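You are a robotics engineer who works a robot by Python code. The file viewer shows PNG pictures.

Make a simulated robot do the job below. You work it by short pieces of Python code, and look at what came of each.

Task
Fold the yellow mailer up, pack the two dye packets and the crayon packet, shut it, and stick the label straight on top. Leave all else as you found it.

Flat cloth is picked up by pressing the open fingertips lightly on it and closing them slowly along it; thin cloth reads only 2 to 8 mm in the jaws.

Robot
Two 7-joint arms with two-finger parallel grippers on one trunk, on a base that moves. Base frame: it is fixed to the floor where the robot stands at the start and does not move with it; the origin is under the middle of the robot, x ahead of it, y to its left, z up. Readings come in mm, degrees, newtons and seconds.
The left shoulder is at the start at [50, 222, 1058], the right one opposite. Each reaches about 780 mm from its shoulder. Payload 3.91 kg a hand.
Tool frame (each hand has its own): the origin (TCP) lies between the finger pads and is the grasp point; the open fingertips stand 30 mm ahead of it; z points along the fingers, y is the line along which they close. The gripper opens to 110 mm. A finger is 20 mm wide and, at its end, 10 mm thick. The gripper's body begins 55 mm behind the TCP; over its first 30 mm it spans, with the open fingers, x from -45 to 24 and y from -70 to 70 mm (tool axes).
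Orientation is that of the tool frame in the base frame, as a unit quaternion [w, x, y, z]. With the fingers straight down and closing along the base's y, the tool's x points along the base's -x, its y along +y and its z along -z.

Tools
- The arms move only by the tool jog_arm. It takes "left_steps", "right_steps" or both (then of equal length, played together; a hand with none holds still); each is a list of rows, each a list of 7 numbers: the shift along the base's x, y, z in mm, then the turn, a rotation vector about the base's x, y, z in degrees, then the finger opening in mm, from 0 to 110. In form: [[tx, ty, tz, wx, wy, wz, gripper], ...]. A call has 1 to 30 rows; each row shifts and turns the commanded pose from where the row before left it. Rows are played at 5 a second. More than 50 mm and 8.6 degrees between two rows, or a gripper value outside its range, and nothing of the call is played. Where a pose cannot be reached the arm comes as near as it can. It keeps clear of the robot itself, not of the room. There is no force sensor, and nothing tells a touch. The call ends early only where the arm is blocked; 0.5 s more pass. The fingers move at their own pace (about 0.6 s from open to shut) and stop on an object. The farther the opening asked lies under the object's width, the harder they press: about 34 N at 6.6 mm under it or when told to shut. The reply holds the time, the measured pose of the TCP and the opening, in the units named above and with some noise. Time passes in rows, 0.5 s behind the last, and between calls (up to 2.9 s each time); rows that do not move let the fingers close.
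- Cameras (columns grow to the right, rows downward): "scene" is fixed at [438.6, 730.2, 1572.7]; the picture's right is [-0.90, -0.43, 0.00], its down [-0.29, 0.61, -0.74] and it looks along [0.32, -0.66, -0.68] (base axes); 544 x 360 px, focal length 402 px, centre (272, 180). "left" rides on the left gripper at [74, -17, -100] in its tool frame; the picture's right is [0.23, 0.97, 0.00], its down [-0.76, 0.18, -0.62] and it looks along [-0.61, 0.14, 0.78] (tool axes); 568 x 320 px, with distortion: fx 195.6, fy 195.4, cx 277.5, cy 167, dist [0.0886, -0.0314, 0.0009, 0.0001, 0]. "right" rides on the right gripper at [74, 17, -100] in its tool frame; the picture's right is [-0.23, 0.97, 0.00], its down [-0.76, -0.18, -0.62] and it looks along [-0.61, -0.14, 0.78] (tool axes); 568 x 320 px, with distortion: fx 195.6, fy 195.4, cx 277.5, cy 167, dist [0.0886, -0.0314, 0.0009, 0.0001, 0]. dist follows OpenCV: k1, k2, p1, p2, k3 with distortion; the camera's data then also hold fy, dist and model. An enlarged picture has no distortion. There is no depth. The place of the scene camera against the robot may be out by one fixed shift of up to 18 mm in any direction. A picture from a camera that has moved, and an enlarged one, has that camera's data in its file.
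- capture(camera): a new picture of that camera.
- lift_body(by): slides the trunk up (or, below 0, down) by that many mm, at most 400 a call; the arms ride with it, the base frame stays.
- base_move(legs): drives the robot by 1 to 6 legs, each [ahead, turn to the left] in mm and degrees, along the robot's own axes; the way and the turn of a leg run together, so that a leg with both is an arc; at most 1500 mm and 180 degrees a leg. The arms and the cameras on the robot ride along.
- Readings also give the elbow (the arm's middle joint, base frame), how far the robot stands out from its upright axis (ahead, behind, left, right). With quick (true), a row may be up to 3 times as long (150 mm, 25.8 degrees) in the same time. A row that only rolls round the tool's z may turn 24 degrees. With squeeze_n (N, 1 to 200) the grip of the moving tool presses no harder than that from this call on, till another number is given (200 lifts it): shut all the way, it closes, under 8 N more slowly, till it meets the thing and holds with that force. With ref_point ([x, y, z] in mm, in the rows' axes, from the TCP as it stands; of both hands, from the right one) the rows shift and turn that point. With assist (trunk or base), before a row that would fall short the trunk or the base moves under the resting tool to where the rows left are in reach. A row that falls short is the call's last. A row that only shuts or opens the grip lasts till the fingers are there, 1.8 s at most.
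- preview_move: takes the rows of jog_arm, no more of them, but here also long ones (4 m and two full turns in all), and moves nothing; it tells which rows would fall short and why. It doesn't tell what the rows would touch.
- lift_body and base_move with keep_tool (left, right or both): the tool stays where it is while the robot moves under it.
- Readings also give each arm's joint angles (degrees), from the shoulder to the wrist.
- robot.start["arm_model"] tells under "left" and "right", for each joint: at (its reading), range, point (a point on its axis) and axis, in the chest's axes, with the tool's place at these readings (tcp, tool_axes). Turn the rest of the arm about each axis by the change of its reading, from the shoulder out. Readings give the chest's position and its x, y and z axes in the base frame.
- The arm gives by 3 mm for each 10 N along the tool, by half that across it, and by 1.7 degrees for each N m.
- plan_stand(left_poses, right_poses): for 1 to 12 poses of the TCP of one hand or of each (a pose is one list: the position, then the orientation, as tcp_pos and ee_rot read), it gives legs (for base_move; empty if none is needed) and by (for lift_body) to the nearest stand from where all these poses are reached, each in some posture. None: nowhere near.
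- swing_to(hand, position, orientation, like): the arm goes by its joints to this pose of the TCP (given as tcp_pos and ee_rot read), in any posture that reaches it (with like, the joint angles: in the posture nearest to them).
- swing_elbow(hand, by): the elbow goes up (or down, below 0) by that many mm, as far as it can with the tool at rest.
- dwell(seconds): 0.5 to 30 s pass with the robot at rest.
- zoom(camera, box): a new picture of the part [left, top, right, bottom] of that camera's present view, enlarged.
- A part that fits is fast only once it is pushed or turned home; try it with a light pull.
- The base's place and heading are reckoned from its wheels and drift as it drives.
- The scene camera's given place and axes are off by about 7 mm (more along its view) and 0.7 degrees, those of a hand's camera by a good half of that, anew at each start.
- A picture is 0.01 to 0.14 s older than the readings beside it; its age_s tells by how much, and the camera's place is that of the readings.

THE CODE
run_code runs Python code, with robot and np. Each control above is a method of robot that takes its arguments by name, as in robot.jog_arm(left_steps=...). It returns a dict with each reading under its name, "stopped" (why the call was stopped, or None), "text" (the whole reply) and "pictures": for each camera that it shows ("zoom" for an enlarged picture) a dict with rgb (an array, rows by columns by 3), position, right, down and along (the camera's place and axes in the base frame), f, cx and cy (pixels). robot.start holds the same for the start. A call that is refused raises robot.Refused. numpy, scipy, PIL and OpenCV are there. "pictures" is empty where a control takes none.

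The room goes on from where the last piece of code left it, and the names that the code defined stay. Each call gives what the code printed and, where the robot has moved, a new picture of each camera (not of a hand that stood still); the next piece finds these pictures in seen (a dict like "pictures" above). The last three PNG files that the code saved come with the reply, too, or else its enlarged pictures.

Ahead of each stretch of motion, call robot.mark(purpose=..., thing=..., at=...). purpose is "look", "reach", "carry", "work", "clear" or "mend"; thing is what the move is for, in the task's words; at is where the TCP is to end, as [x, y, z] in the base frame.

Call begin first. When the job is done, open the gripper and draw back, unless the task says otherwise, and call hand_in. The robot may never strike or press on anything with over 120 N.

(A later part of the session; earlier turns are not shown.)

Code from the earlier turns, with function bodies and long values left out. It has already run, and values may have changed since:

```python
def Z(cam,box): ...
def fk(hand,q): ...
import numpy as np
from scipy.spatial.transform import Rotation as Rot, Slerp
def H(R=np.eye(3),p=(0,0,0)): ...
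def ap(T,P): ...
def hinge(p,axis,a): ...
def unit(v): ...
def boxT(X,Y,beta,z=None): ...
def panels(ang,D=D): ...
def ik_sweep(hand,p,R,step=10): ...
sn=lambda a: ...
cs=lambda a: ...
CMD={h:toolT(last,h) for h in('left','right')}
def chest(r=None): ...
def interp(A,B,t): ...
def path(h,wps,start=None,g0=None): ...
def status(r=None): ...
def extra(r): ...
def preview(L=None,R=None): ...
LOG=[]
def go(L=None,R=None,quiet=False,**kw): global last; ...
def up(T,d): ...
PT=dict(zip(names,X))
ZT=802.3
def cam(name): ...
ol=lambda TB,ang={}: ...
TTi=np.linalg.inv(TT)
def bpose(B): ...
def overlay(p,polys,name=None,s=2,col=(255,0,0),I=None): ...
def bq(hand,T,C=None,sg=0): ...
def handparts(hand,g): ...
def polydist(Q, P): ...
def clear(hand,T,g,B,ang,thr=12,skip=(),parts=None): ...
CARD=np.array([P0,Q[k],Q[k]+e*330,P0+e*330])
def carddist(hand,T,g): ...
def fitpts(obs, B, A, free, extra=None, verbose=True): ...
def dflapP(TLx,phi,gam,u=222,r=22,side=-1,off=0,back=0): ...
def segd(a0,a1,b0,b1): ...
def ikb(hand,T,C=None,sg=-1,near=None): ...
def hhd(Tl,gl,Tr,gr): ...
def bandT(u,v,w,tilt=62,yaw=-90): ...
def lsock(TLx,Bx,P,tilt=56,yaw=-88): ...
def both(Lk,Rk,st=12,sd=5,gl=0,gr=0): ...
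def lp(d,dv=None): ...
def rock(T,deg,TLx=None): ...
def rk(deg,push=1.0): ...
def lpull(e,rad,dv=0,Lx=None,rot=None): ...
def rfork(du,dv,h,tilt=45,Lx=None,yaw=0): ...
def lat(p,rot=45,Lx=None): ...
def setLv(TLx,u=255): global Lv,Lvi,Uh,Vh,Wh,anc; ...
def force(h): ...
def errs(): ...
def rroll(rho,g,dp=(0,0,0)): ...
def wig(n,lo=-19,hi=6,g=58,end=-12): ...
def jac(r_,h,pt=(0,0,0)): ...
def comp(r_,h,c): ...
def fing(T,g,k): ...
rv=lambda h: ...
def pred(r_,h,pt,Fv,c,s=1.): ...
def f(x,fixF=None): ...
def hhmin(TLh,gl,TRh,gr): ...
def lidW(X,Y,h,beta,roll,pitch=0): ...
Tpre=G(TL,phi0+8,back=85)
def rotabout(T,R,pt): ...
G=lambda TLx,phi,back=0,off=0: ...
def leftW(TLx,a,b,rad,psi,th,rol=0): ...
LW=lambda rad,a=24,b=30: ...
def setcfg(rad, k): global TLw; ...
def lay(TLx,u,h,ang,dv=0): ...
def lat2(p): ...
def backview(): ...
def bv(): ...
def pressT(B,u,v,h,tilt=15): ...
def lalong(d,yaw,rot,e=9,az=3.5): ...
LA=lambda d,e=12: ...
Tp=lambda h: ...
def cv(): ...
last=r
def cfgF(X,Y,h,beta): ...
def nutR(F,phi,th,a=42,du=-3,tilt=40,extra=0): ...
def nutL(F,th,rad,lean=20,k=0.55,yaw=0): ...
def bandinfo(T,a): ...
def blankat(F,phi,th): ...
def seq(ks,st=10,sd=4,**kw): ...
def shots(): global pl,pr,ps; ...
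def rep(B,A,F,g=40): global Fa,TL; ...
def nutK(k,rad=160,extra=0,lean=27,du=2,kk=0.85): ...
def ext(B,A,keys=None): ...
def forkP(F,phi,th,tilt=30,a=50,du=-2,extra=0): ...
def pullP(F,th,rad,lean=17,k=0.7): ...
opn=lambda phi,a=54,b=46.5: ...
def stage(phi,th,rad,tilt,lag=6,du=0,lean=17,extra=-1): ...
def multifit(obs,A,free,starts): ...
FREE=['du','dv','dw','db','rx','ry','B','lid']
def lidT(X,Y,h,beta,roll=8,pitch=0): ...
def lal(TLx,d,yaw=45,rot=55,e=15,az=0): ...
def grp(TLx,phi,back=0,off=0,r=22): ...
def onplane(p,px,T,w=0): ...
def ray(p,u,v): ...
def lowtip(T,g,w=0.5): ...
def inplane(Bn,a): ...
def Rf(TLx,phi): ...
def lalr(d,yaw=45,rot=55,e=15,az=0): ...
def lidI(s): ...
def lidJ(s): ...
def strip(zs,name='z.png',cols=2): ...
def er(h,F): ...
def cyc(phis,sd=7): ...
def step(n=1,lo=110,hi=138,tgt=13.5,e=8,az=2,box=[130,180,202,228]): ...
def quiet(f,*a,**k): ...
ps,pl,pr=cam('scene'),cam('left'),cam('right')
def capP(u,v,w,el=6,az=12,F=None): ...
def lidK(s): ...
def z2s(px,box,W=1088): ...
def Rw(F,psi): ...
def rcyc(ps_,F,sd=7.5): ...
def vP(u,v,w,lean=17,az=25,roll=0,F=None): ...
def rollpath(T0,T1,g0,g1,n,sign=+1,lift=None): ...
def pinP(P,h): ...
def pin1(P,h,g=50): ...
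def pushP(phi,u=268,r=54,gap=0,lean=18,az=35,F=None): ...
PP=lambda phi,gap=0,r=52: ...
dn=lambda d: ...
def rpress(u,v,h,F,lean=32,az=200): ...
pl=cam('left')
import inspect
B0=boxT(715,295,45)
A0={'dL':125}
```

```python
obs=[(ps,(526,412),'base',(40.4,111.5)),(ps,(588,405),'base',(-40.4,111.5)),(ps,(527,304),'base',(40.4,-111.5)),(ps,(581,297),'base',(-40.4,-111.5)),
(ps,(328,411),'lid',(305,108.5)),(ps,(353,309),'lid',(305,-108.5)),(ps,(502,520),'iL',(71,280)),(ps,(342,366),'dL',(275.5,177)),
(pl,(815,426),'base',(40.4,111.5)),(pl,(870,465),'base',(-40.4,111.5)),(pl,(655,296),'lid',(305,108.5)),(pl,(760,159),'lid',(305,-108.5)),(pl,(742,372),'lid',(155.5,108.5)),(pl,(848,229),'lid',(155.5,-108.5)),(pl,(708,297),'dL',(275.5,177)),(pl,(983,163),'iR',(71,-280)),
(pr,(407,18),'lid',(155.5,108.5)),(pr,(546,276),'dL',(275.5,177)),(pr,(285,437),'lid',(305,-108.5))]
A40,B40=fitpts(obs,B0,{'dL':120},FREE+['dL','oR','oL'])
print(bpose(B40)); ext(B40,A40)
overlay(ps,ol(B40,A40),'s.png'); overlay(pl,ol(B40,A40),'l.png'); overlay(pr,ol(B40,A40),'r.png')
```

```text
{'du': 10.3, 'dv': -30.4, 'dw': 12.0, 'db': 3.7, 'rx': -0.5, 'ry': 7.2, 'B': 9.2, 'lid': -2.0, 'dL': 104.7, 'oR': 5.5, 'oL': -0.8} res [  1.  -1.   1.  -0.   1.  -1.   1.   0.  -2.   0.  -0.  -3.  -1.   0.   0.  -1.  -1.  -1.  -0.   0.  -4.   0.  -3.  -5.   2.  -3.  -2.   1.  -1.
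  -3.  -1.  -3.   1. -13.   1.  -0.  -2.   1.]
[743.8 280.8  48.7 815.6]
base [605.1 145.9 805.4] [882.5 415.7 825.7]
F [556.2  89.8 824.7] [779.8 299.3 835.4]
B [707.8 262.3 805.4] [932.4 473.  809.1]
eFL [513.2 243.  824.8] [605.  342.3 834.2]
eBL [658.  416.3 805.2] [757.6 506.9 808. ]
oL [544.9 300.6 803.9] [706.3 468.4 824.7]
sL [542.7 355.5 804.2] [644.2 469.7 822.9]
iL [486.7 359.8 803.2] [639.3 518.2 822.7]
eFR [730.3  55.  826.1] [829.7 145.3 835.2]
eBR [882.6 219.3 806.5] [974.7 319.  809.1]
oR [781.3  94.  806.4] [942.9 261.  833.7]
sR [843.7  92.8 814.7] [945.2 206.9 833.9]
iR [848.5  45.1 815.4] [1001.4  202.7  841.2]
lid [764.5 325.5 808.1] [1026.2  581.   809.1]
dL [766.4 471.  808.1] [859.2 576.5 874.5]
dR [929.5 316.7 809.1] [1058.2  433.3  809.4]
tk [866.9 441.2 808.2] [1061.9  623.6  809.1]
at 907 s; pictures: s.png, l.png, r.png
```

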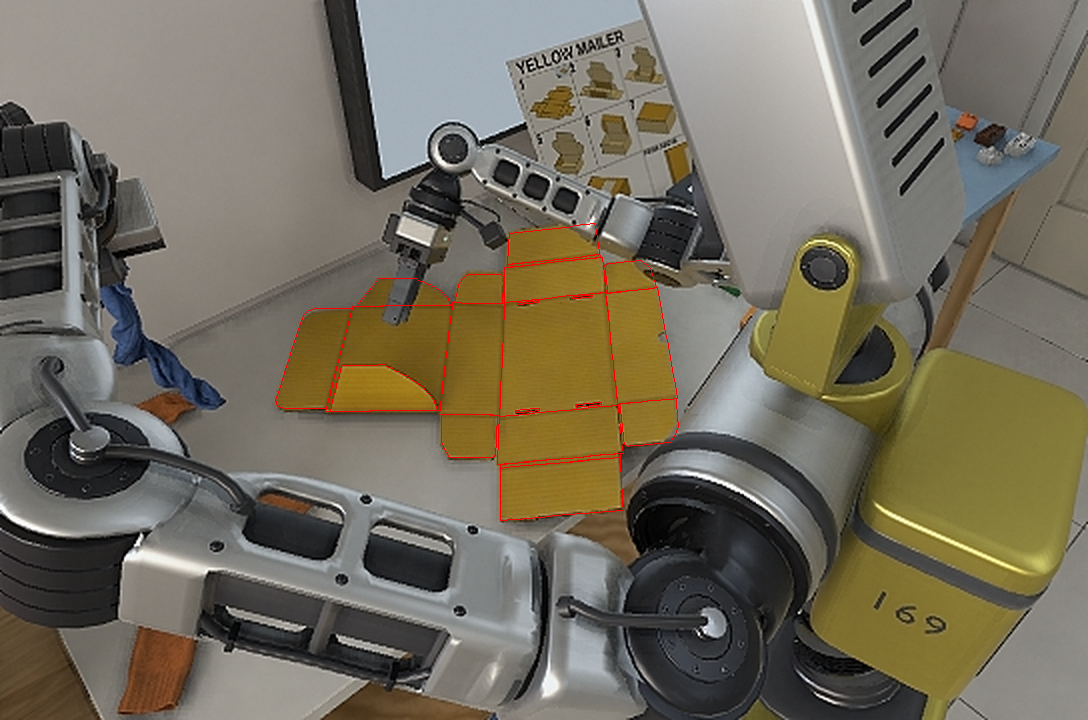

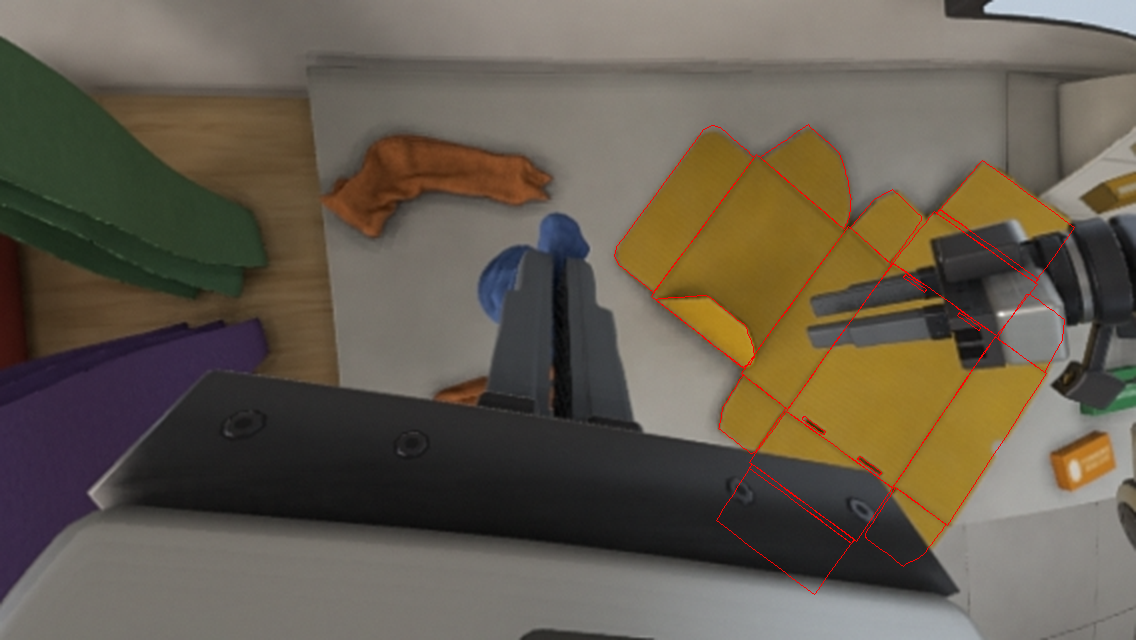

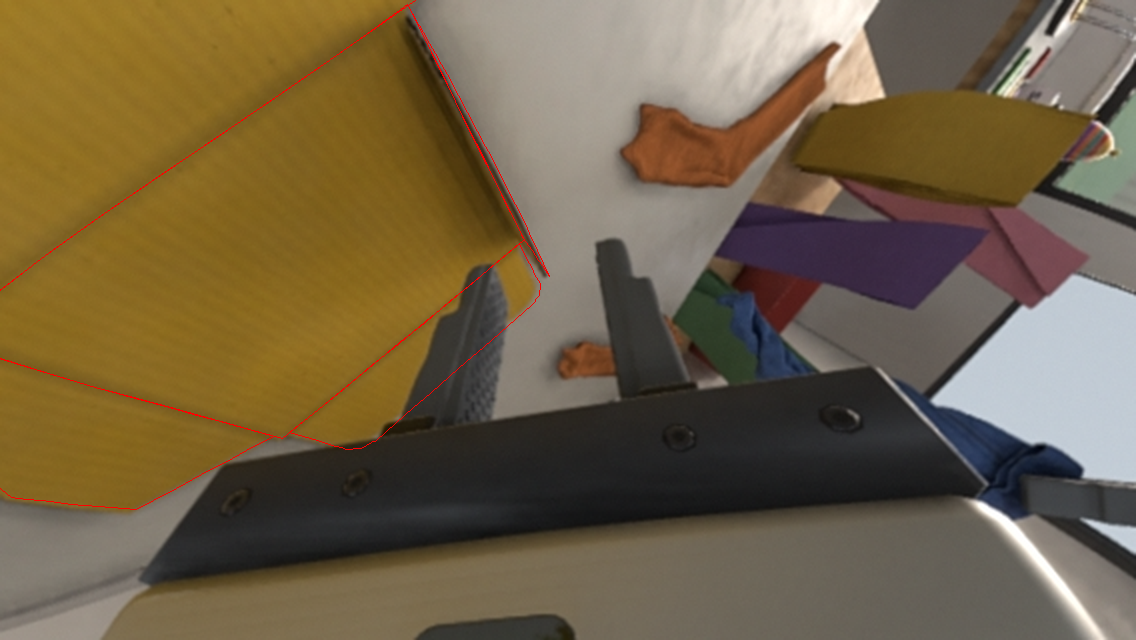

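```python
def panP(Tp,tip,z,side,off=0,back=0):
    # pinch on a panel (frame Tp, flat coords): fingertip centre at tip(u,v), tool z along z(u,v) in the panel's plane; side=+1: tool y = +normal
    z=unit(np.array([z[0],z[1],0.])); y=np.array([0,0,side*1.]); R=np.stack([np.cross(y,z),y,z],1)
    return Tp@H(R,np.array([tip[0],tip[1],off])-z*(30+back))
def FP(B,th,v=-50,r=42,gam=0,side=1,off=0,back=0):
    return panP(B@panels({'F':th})['F'][0],(-77-r,v),(cs(gam),sn(gam)),side,off,back)
print(last['right_joint angles'],last['left_joint angles'])
print({k:v for k,v in last.items() if k not in('pictures','text')})
Bt=boxT(700,310,30)
for dz in(0,60):
  C=up(chest(),dz)
  for side in(1,-1):
    for gam in(0,15,30):
        print(dz,side,gam,'cam dir v',np.round((np.linalg.inv(Bt)@FP(Bt,90,gam=gam,side=side))[:3,0],1))
        for nm,B_,th in(('now',B40,23),('t',Bt,90),('t',Bt,135)):
            print('    ',nm,th,bq('right',FP(B_,th,gam=gam,side=side),C,1),bq('right',FP(B_,th,gam=gam,side=side),C,-1))
```

```text
[54.8, 23.0, -32.1, 71.0, 77.4, -93.1, 6.4] [114.6, 31.1, -106.3, 68.1, -72.8, 56.8, 5.0]
{'stopped': None, 't': 904.9, 'left_tcp_pos': [1062.5, 376.6, 1145.3], 'left_ee_rot': [0.104, 0.894, -0.304, 0.311], 'left_gripper_width': 3.4, 'left_joint angles': [114.6, 31.1, -106.3, 68.1, -72.8, 56.8, 5.0], 'left_elbow': [742.9, 626.1, 1257.9], 'right_tcp_pos': [942.1, 114.4, 954.6], 'right_ee_rot': [0.099, -0.131, 0.934, 0.318], 'right_gripper_width': 35.8, 'right_joint angles': [54.8, 23.0, -32.1, 71.0, 77.4, -93.1, 6.4], 'right_elbow': [655.2, -61.8, 1009.6], "left joints allow a turn about the tool's z of": [170.0, -180.0], "right joints allow a turn about the tool's z of": [180.0, -180.0], 'trunk travel left (down, up)': [-397.0, 85.0], 'robot x, y, heading': [404.3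, 305.1, -6.8], 'stands out': [669.0, 293.0, 429.0, 399.0], 'chest position': [408.7, 301.9, 1157.2], 'chest axes': [[0.993, -0.1177, 0.0], [0.1177, 0.993, 0.0], [0.0, 0.0, 1.0]]}
0 1 0 cam dir v [0. 1. 0.]
     now 23 (25, [-40, 116, -35, 112, 79, 49, 90]) (25, [-40, 116, -35, 112, -101, -49, -90])
     t 90 (17, [-48, 122, 18, 126, -93, 50, -49]) (17, [-48, 122, 18, 126, 87, -50, 131])
     t 135 (17, [92, 35, -129, 76, -62, 97, -72]) (17, [92, 35, -129, 76, 118, -97, 108])
0 1 15 cam dir v [-0.   1.   0.3]
     now 23 (27, [-39, 110, -29, 100, 45, 49, 120]) (27, [-39, 110, -29, 100, -135, -49, -60])
     t 90 (25, [87, 81, -107, 118, -86, 67, -71]) (25, [87, 81, -107, 118, 94, -67, 109])
     t 135 (15, [87, 41, -121, 70, -56, 99, -77]) (15, [87, 41, -121, 70, 124, -99, 103])
0 1 30 cam dir v [-0.   0.9  0.5]
     now 23 (9, [-57, 105, -3, 85, 20, 62, 142]) (27, [-26, 65, 11, 85, 136, -71, 5])
     t 90 (31, [92, 82, -116, 108, -65, 64, -91]) (31, [92, 82, -116, 108, 115, -64, 89])
     t 135 (16, [85, 43, -125, 63, -43, 98, -84]) (16, [85, 43, -125, 63, 137, -98, 96])
0 -1 0 cam dir v [-0. -1.  0.]
     now 23 (25, [-40, 116, -35, 112, 79, 49, -90]) (25, [-40, 116, -35, 112, -101, -49, 90])
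     t 90 (17, [-48, 122, 18, 126, -93, 50, 131]) (17, [-48, 122, 18, 126, 87, -50, -49])
     t 135 (17, [92, 35, -129, 76, -62, 97, 108]) (17, [92, 35, -129, 76, 118, -97, -72])
0 -1 15 cam dir v [ 0.  -1.  -0.3]
     now 23 (27, [-39, 110, -29, 100, 45, 49, -60]) (27, [-39, 110, -29, 100, -135, -49, 120])
     t 90 (25, [87, 81, -107, 118, -86, 67, 109]) (25, [87, 81, -107, 118, 94, -67, -71])
     t 135 (15, [87, 41, -121, 70, -56, 99, 103]) (15, [87, 41, -121, 70, 124, -99, -77])
0 -1 30 cam dir v [ 0.  -0.9 -0.5]
     now 23 (39, [-27, 85, -11, 85, -14, 61, -15]) (11, [-7, 35, 35, 85, 98, -101, -160])
     t 90 (31, [92, 82, -116, 108, -65, 64, 89]) (31, [92, 82, -116, 108, 115, -64, -91])
     t 135 (16, [85, 43, -125, 63, -43, 98, 96]) (16, [85, 43, -125, 63, 137, -98, -84])
60 1 0 cam dir v [0. 1. 0.]
     now 23 (40, [-17, 92, -46, 103, 55, 31, 98]) (38, [-17, 92, -46, 103, -125, -31, -82])
     t 90 (23, [89, 71, -122, 121, -109, 62, -50]) (23, [89, 71, -122, 121, 71, -62, 130])
     t 135 (19, [82, 31, -127, 67, -65, 93, -75]) (19, [82, 31, -127, 67, 115, -93, 105])
60 1 15 cam dir v [-0.   1.   0.3]
     now 23 (31, [-14, 86, -39, 90, 10, 41, 140]) (29, [-36, 59, 12, 90, 134, -50, -2])
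     t 90 (31, [65, 77, -95, 113, -92, 60, -72]) (31, [65, 77, -95, 113, 88, -60, 108])
     t 135 (18, [77, 37, -119, 60, -59, 96, -81]) (18, [77, 37, -119, 60, 121, -96, 99])
60 1 30 cam dir v [-0.   0.9  0.5]
     now 23 (21, [44, 80, -95, 74, 1, 61, 150]) (25, [-15, 63, -6, 74, 138, -70, -5])
     t 90 (41, [67, 78, -99, 102, -68, 58, -95]) (41, [67, 78, -99, 102, 112, -58, 85])
     t 135 (18, [75, 38, -121, 51, -45, 97, -89]) (18, [75, 38, -121, 51, 135, -97, 91])
60 -1 0 cam dir v [-0. -1.  0.]
     now 23 (40, [-17, 92, -46, 103, 55, 31, -82]) (38, [-17, 92, -46, 103, -125, -31, 98])
     t 90 (23, [89, 71, -122, 121, -109, 62, 130]) (23, [89, 71, -122, 121, 71, -62, -50])
     t 135 (19, [82, 31, -127, 67, -65, 93, 105]) (19, [82, 31, -127, 67, 115, -93, -75])
60 -1 15 cam dir v [ 0.  -1.  -0.3]
     now 23 (52, [-14, 86, -39, 90, 10, 41, -40]) (8, [80, 21, 138, 90, -68, -106, 105])
     t 90 (31, [65, 77, -95, 113, -92, 60, 108]) (31, [65, 77, -95, 113, 88, -60, -72])
     t 135 (18, [77, 37, -119, 60, -59, 96, 99]) (18, [77, 37, -119, 60, 121, -96, -81])
60 -1 30 cam dir v [ 0.  -0.9 -0.5]
     now 23 (52, [44, 80, -95, 74, 1, 61, -30]) (5, [77, 23, 138, 74, -79, -110, 113])
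     t 90 (41, [67, 78, -99, 102, -68, 58, 85]) (41, [67, 78, -99, 102, 112, -58, -95])
     t 135 (18, [75, 38, -121, 51, -45, 97, 91]) (18, [75, 38, -121, 51, 135, -97, -89])
at 907 s; pictures: none, as the robot has not moved
```

```python
def scoop(B,A,th,g,o=30,gap=3,v=-50,gam=15,side=-1,thF=None):
    # hand at wall angle th; the free edge (wall at angle thF) lies gap above the lower pad, o along it
    Tg=FP(B,th,v=v,r=77.5-o,gam=gam,side=side)
    TF0=B@panels({'F':A.get('F',0) if thF is None else thF})['F'][0]; TF1=B@panels({'F':th})['F'][0]
    E0=ap(TF0,np.array([-154.5,v,0.]));E1=ap(TF1,np.array([-154.5,v,0.])); n=TF1[:3,2]
    T=Tg.copy(); T[:3,3]+=E0-E1+n*(g/2-1.3-gap); return T
Ts0=scoop(B40,A40,23,50)
print(clear('right',Ts0,50,B40,A40,20), ap(TTi,Ts0[:3,3]), carddist('right',Ts0,50))
for n,Q in handparts('right',50).items():
    q=ap(TTi@Ts0,Q); print(n,q.min(0),q.max(0))
Tpre=up(Ts0@H(np.eye(3),(0,0,-55)),25)
C=up(chest(),60); print(bq('right',Tpre,C,1),bq('right',Ts0,C,1)); print(ap(TTi,Tpre[:3,3]))
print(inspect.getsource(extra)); print({k:v for k,v in PT.items()})
```

```text
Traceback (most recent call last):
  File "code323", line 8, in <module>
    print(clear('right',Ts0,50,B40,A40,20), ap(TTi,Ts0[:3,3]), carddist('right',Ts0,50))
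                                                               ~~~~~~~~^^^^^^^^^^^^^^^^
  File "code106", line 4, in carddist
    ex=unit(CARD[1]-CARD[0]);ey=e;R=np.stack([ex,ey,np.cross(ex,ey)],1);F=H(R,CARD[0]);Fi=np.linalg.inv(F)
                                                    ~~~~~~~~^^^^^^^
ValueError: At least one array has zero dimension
at 907 s; pictures: none, as the robot has not moved
```

```python
print(CARD)
def carddist(hand,T,g):
    ex=unit(CARD[1]-CARD[0]);ey=CARD[3]-CARD[0];ey=unit(ey-ex*(ey@ex));R=np.stack([ex,ey,np.cross(ex,ey)],1);F=H(R,CARD[0]);Fi=np.linalg.inv(F)
    return min(polydist(ap(Fi@TTi@T,Q),ap(Fi,CARD)).min() for Q in handparts(hand,g).values())
print(clear('right',Ts0,50,B40,A40,20), ap(TTi,Ts0[:3,3]), carddist('right',Ts0,50))
for n,Q in handparts('right',50).items():
    q=ap(TTi@Ts0,Q); print(n,q.min(0),q.max(0))
Tpre=up(Ts0@H(np.eye(3),(0,0,-55)),25)
C=up(chest(),60); print(bq('right',Tpre,C,1),bq('right',Ts0,C,1)); print(ap(TTi,Tpre[:3,3]))
print({k:np.round(v) for k,v in PT.items()})
```

```text
[[ 935.1   83.9  802.3]
 [1088.5   67.  1060. ]
 [1051.2 -260.8 1060. ]
 [ 897.8 -244.   802.3]]
[('f+', 'F', 4), ('f+', 'table', 4), ('body', 'table', 14)] [693.4 136.1 852.6] 197.2185380767721
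f+ [651.8  72.4 806.4] [704.6 155.2 859. ]
f- [673.2  97.1 858.3] [724.4 178.  915.2]
body [600.6  30.5 815.8] [717.7 140.  960.1]
hous [587.6  -8.8 842. ] [711.6 110.4 971.5]
wrist [564.4 -80.1 878.4] [ 688.4   54.4 1008.9]
cam [663.3 -23.9 854. ] [745.8  38.7 914.9]
(25, [-41, 108, -34, 93, 43, 58, -62]) (55, [-6, 86, -48, 89, 11, 42, -42])
[673.7  92.3 904.4]
{'sBL1': array([898., 237., 806.]), 'sBL0': array([867., 230., 806.]), 'sFL0': array([818., 219., 806.]), 'sFL1': array([787., 212., 806.]), 'sBR1': array([945.,  18., 806.]), 'sBR0': array([914.,  11., 806.]), 'sFR0': array([865.,   0., 806.]), 'sFR1': array([834.,  -6., 806.]), 'sFwL': array([690., 196., 806.]), 'sFwR': array([740., -30., 805.]), 'siLF': array([737., 373., 806.]), 'siRF': array([ 856., -171.,  806.]), 'siRB': array([ 995., -144.,  805.]), 'seFL': array([692., 269., 806.]), 'oA': array([ 515., -272.,  817.]), 'oB': array([ 525., -188.,  817.]), 'oC': array([ 576., -195.,  817.]), 'oD': array([ 565., -278.,  817.]), 'gA': array([ 568., -355.,  817.]), 'gB': array([ 600., -265.,  817.]), 'gC': array([ 650., -283.,  817.]), 'gD': array([ 619., -373.,  817.]), 'pA': array([ 447., -448.,  817.]), 'pB': array([ 462., -364.,  817.]), 'pC': array([ 512., -374.,  817.]), 'pD': array([ 497., -456.,  817.]), 'lL': array([ 626., -381.,  878.]), 'lR': array([ 608., -454.,  879.])}
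at 907 s; pictures: none, as the robot has not moved
```

```python
Tpre=up(Ts0@H(np.eye(3),(0,0,-45)),65)
print(bq('right',Tpre,C,1))
Tl_=np.linalg.inv(C)@Tpre
sol=[k for k in ik_sweep('right',Tl_[:3,3],Tl_[:3,:3]) if k[1][5]>0 and k[0]>12]
for k in sol: print(int(k[0]),k[1].round(),k[2].round())
```

```text
(28, [-37, 116, -40, 98, 50, 61, -64])
22 [-20.  31.  48.  98. -83.  92.  22.] [ -23. -386. -238.]
14 [-14.  26.  51.  98. -89. 100.  23.] [   0. -365. -257.]
19 [-47. 122. -39.  98.  59.  67. -69.] [ 168. -481.   90.]
28 [-37. 116. -40.  98.  50.  61. -64.] [ 135. -495.   87.]
12 [156.  69. 135.  98.  40.  56. -58.] [ 101. -505.   79.]
36 [-24. 111. -45.  98.  40.  56. -58.] [ 101. -505.   79.]
40 [ -6. 106. -56.  98.  29.  51. -50.] [  68. -513.   65.]
43 [ 21. 103. -76.  98.  17.  48. -41.] [  38. -517.   47.]
44 [  55.  103. -102.   98.    4.   47.  -30.] [   9. -517.   24.]
24 [  83.  106. -122.   98.  -10.   47.  -20.] [ -15. -513.   -3.]
13 [ 102.  110. -134.   98.  -23.   49.  -10.] [ -35. -506.  -32.]
18 [-47.  53.  39.  98. -54.  64.  11.] [ -64. -466. -128.]
26 [-40.  47.  40.  98. -63.  71.  16.] [ -62. -448. -159.]
32 [-33.  41.  42.  98. -70.  78.  19.] [ -55. -428. -189.]
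30 [-27.  36.  44.  98. -77.  85.  21.] [ -41. -407. -215.]
at 907 s; pictures: none, as the robot has not moved
```

```python
def simswing(hand,q1,C,g,B,A,q0=None):
    q0=np.array(last[hand+'_joint angles'] if q0 is None else q0)
    for s in np.linspace(0,1,11):
        p,R,pts,_=fk(hand,q0+(np.array(q1)-q0)*s); T=C@H(R,p)
        Q=ap(TTi@T,np.concatenate(list(handparts(hand,g).values())))
        print(round(s,1),ap(TTi,T[:3,3]).round(),'low',round(Q[:,2].min()),'card',round(carddist(hand,T,g)),clear(hand,T,g,B,A,30))
q1=[21,103,-76,98,17,48,-41]
simswing('right',q1,C,36,B40,A40)
```

```text
0.0 [ 829.  461. 1016.] low 974 card 319 []
0.1 [874. 413. 977.] low 937 card 273 []
0.2 [908. 356. 949.] low 914 card 214 []
0.3 [930. 297. 932.] low 900 card 159 []
0.4 [936. 245. 925.] low 888 card 123 []
0.5 [928. 202. 923.] low 884 card 112 []
0.6 [905. 170. 924.] low 884 card 101 []
0.7 [867. 147. 924.] low 882 card 114 []
0.8 [815. 130. 924.] low 882 card 144 []
0.9 [750. 114. 927.] low 887 card 195 []
1.0 [677.  98. 938.] low 898 card 245 []
at 907 s; pictures: none, as the robot has not moved
```

```python
def quat(T): x,y,z,w=Rot.from_matrix(T[:3,:3]).as_quat(); return [float(w),float(x),float(y),float(z)]
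def swing(hand,T,like=None):
    global last
    kw={} if like is None else {'like':[float(a) for a in like]}
    r=robot.swing_to(hand=hand,position=[float(a) for a in T[:3,3]],orientation=quat(T),**kw); last=r; LOG.append(r); CMD[hand]=T; status(); return r
def lift(by,**kw):
    global last
    z0=chest()[2,3]; r=robot.lift_body(by=by,**kw); last=r; LOG.append(r)
    for h in('left','right'):
        if kw.get('keep_tool') not in(h,'both'): CMD[h]=up(CMD[h],by)
    status(); return r
robot.mark(purpose='reach',thing='front wall of the yellow mailer',at=Ts0[:3,3].tolist())
lift(60)
swing('right',Tpre,q1)
shots()
overlay(ps,ol(B40,A40),'s.png'); overlay(pl,ol(B40,A40),'l.png'); overlay(pr,ol(B40,A40),'r.png')
```

```text
left tcp [1063.7  376.6 1204.9] err [ 2.5  1.6 -1.2] rot err [-0.1 -0.3 -0. ] grip 3.4 q [115.0, 30.9, -107.0, 67.8, -72.1, 56.6, 4.7]
right tcp [ 940.8  114.8 1013.5] err [-1.2  0.8 -0.7] rot err [-0.2  0.3  0. ] grip 35.8 q [54.8, 23.2, -32.4, 71.3, 77.7, -93.0, 6.6]
t 908.3 chest [409.5, 301.2, 1215.9] stopped None
left tcp [1062.5  377.  1206.1] err [ 1.3  2.  -0. ] rot err [-0.1 -0.5 -0.2] grip 3.4 q [115.0, 31.0, -107.0, 68.0, -72.2, 56.4, 4.8]
right tcp [ 664.3 -162.1  938.5] err [-0.7  0.2  0. ] rot err [-0.1 -0.2  0. ] grip 35.8 q [20.9, 103.0, -75.8, 98.2, 17.1, 48.4, -41.1]
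t 912.5 chest [409.2, 302.1, 1216.5] stopped None
at 912 s; pictures: scene, right, left, s.png, l.png, r.png
```

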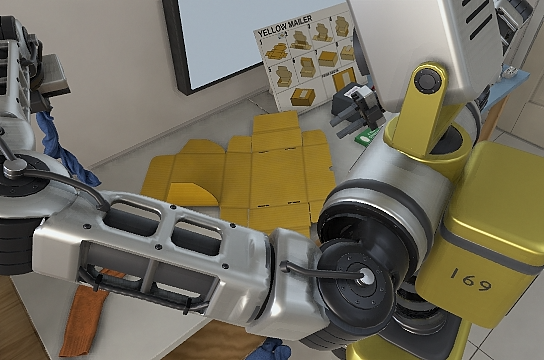

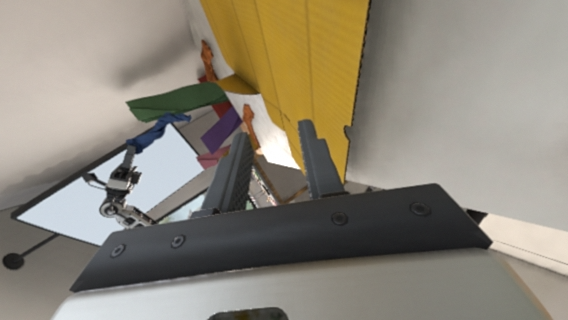

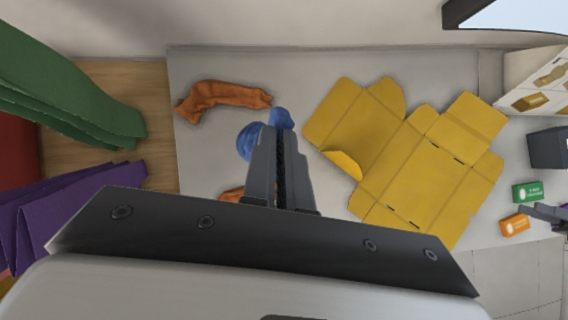

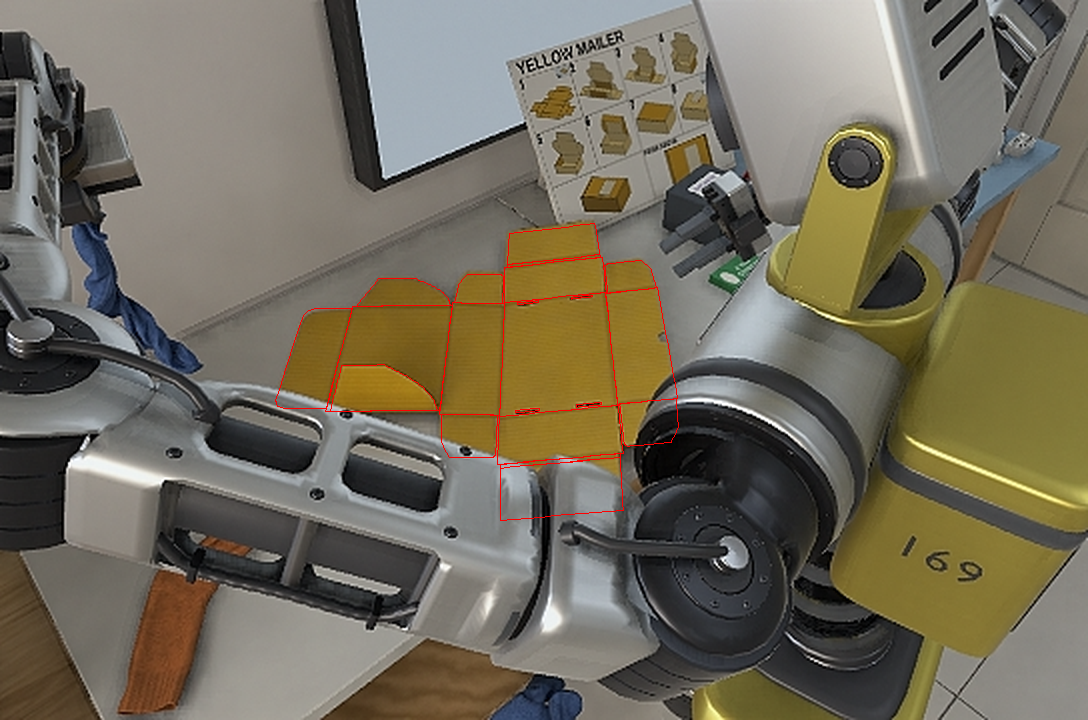

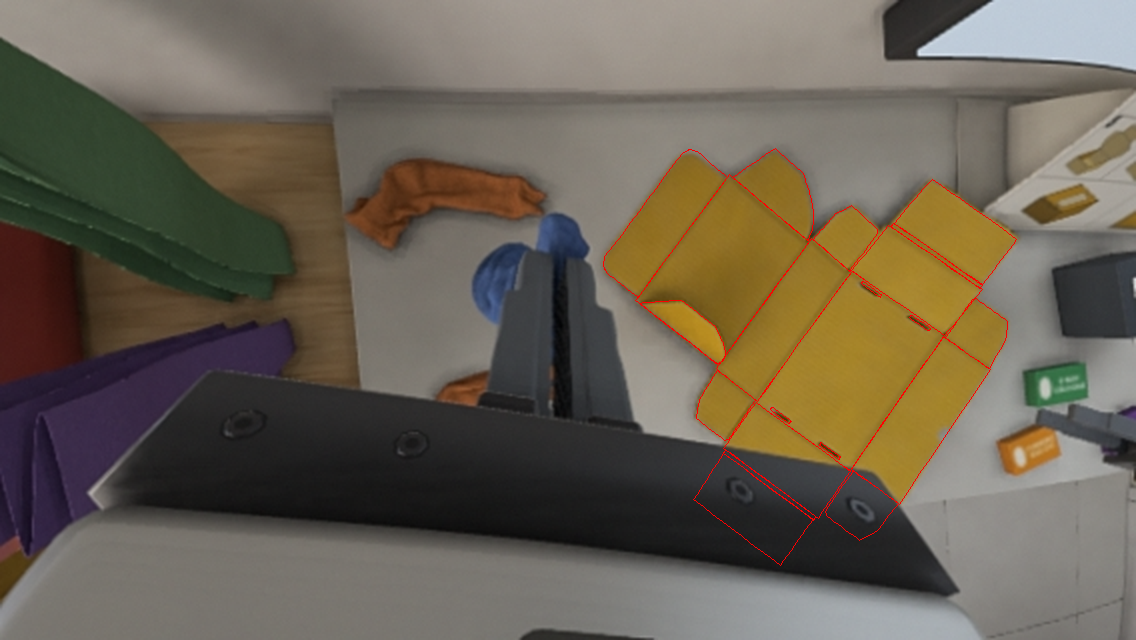

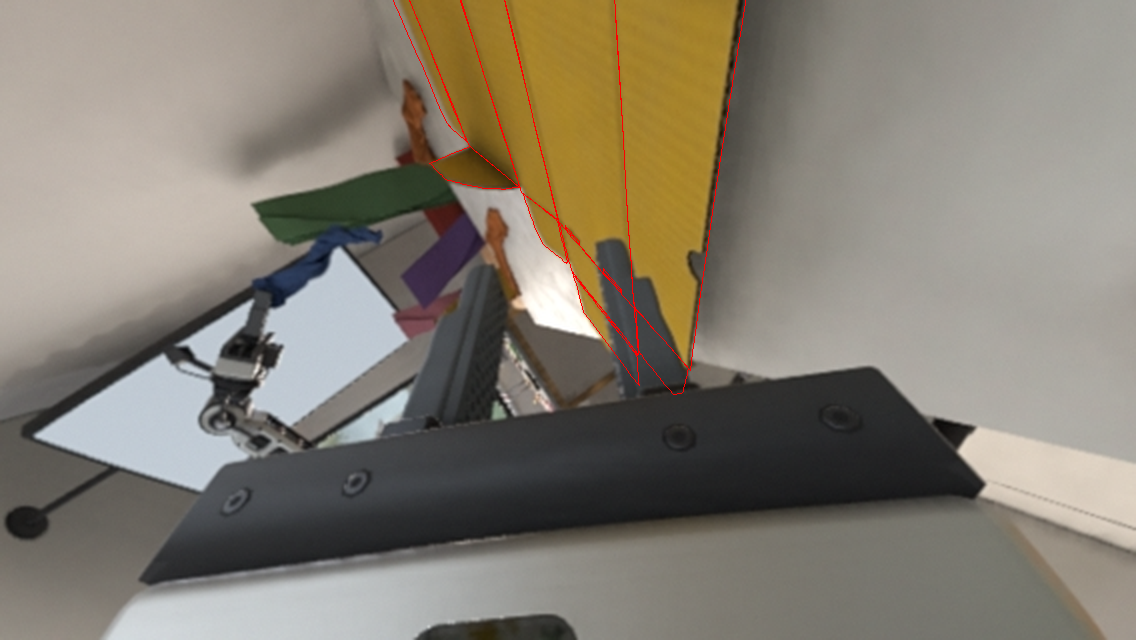

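```python
Tg=FP(B40,23,v=-50,r=47.5,gam=15,side=-1)
R=path('right',[(Ts0@H(np.eye(3),(0,0,-45)),50,25),(Ts0,50,12),(Tg,4,4),(Tg,0,10),(Tg,0,10)])
preview(None,R)
go(None,R)
A41=dict(A40,F=23)
shots()
overlay(ps,ol(B40,A41),'s.png'); overlay(pl,ol(B40,A41),'l.png'); overlay(pr,ol(B40,A41),'r.png')
```

```text
preview 12 rows: every row is in reach
>> right joints allow a turn about the tool's z of: [210.0, -120.0]
left tcp [1062.4  377.2 1206.4] err [1.2 2.2 0.3] rot err [-0.1 -0.5 -0.2] grip 3.4 q [115.0, 31.0, -107.0, 68.0, -72.2, 56.4, 4.8]
right tcp [ 693.6 -135.5  862.6] err [ 0.6 -0.1 -0.4] rot err [ 0.5 -0.7  0.2] grip 2.9 q [20.8, 88.1, -76.3, 90.0, 16.0, 43.2, -44.4]
t 915.3 chest [409.1, 302.3, 1216.5] stopped None
at 915 s; pictures: scene, right, s.png, l.png, r.png
```

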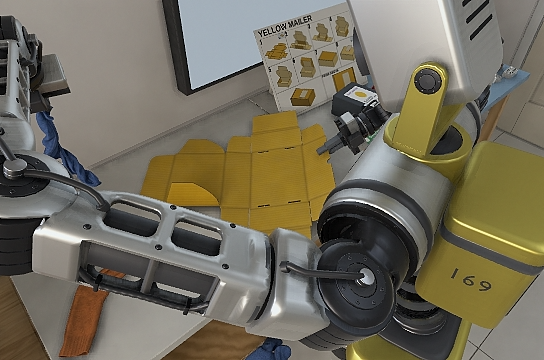

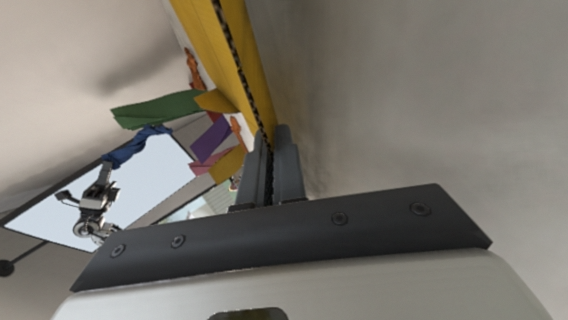

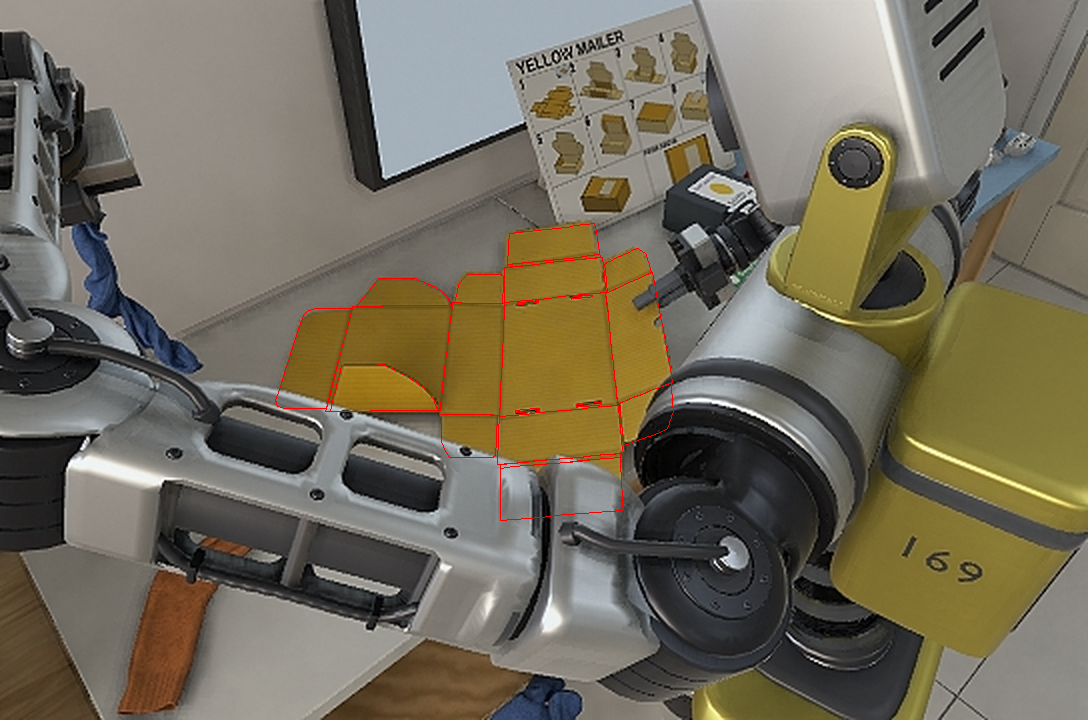

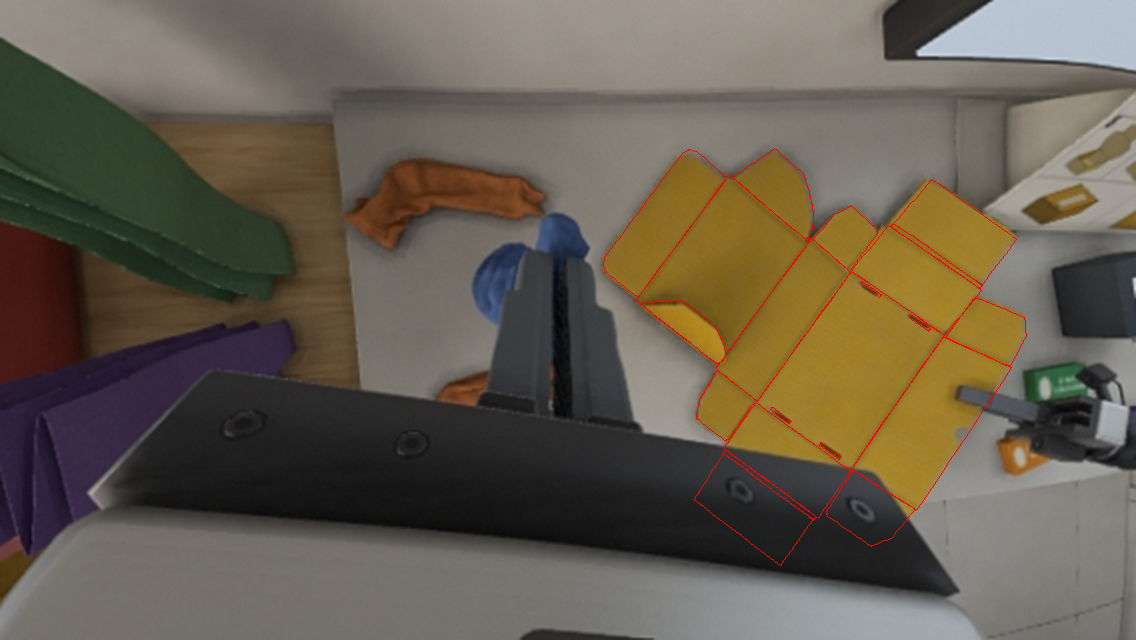

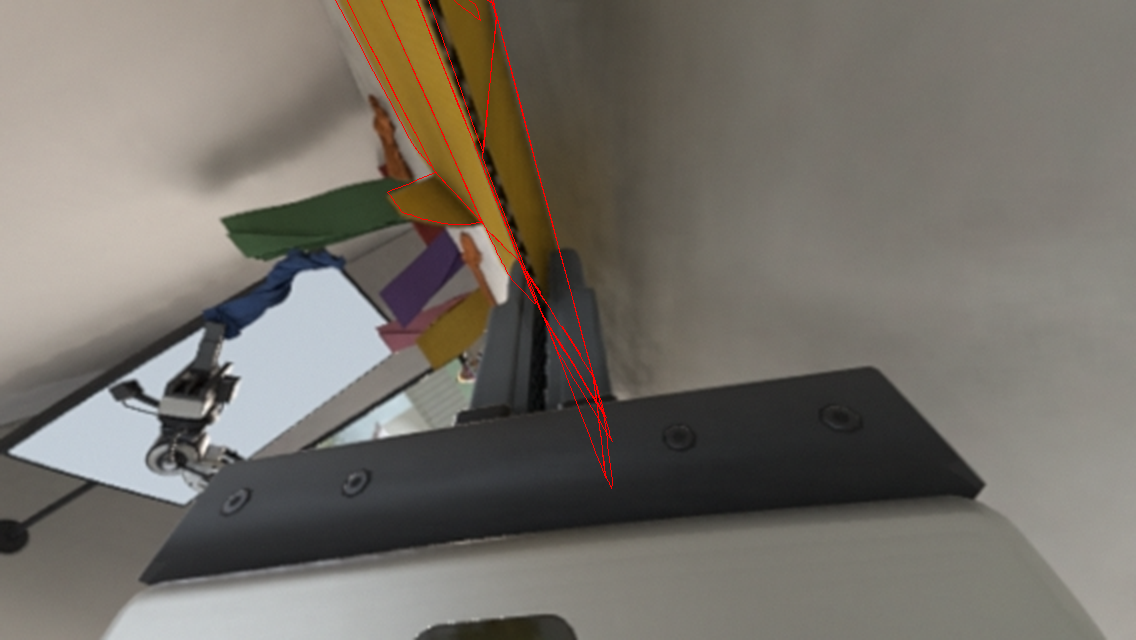

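```python
Bt=boxT(700,310,30,ZT+1.8)
RF=lambda B,th: FP(B,th,v=-50,r=47.5,gam=15,side=-1)
B1=B40@H(np.eye(3),(0,28,0))
wps=[(RF(B1,23),0,10)]
for s in np.linspace(0,1,9)[1:]:
    Bs_=interp(B1,Bt,s); th=23+(90-23)*s; wps.append((RF(Bs_,th),0,14,6))
    Pn=panels({'F':th,'dL':105,'B':9}); q=ap(TTi@Bs_@Pn['iR'][0],Pn['iR'][1]); print(round(s,2),q[2:].round().tolist(),clear('right',wps[-1][0],3,Bs_,{'F':th},12,skip=('F',)))
for th in list(range(95,134,5))+[133,133]+list(range(125,89,-7)): wps.append((RF(Bt,th),0,14,7.5))
R=path('right',wps); print(len(R)); preview(None,R)
```

```text
0.12 [[971.0, 158.0, 808.0], [874.0, 56.0, 824.0]] []
0.25 [[963.0, 150.0, 808.0], [861.0, 52.0, 821.0]] []
0.38 [[953.0, 141.0, 808.0], [848.0, 47.0, 819.0]] []
0.5 [[944.0, 133.0, 807.0], [834.0, 43.0, 816.0]] []
0.62 [[934.0, 125.0, 807.0], [820.0, 40.0, 813.0]] []
0.75 [[923.0, 117.0, 806.0], [807.0, 37.0, 811.0]] []
0.88 [[913.0, 110.0, 805.0], [793.0, 34.0, 807.0]] []
1.0 [[901.0, 103.0, 804.0], [779.0, 32.0, 804.0]] []
36
preview 36 rows: every row is in reach
at 915 s; pictures: scene
```

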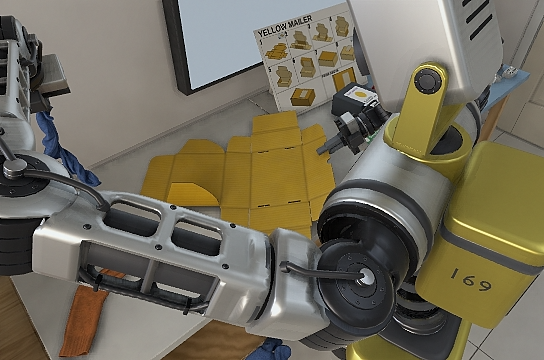

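```python
robot.mark(purpose='work',thing='front wall of the yellow mailer',at=RF(Bt,90)[:3,3].tolist())
R=path('right',wps[:9]); go(None,R)
if last['right_gripper_width']<4 and not last['stopped']:
    R=path('right',wps[9:19]); go(None,R); p133=cam('left')
    R=path('right',wps[19:]); go(None,R)
A42={'F':90,'dL':105,'B':15}
shots()
overlay(ps,ol(Bt,A42),'s.png'); overlay(pl,ol(Bt,A42),'l.png'); overlay(p133,ol(Bt,dict(A42,F=133)),'r.png')
```

```text
>> right joints allow a turn about the tool's z of: [120.0, -280.0]
left tcp [1062.3  377.  1206.5] err [1.1 2.  0.4] rot err [-0.1 -0.5 -0.2] grip 3.4 q [115.2, 30.9, -106.9, 67.8, -72.0, 56.7, 4.7]
right tcp [698.7 -44.2 879.6] err [1.6 0.2 0. ] rot err [-0.3 -0.5 -0.2] grip 2.9 q [-54.2, 137.9, -0.5, 114.1, -40.9, 19.7, 81.7]
t 919.6 chest [409.4, 302.0, 1214.7] stopped None
>> right hand out of reach, approached as far as the arm can: row 5 (row 5: joint 1, 2 at its end (1 is at the shoulder); short by 7.0 mm and 5.0 degrees)
>> right joints allow a turn about the tool's z of: [90.0, -250.0]
left tcp [1062.2  376.9 1206.4] err [1.  1.9 0.3] rot err [-0.1 -0.5 -0.2] grip 3.4 q [115.1, 30.9, -107.0, 67.9, -72.1, 56.6, 4.7]
right tcp [722.2 -40.6 876.2] err [-26.6  -3.2  17.2] rot err [  2.7 -23.1   0.2] grip 2.6 q [-66.1, 146.9, 10.4, 95.3, -30.7, 46.9, 83.5]
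t 920.9 chest [409.0, 301.4, 1216.9] stopped None
>> right joints allow a turn about the tool's z of: [240.0, -280.0]
left tcp [1062.5  377.1 1206.3] err [1.3 2.1 0.2] rot err [-0.1 -0.5 -0.2] grip 3.4 q [115.2, 30.9, -106.9, 67.8, -72.0, 56.7, 4.7]
right tcp [671.1 -47.7 895.8] err [-26.   -3.3  16.2] rot err [  2.9 -22.8  -0.1] grip 2.6 q [-41.8, 128.6, -19.4, 128.2, -61.9, -8.7, 83.2]
t 922.9 chest [409.4, 301.9, 1215.0] stopped None
at 923 s; pictures: scene, right, s.png, l.png, r.png
```

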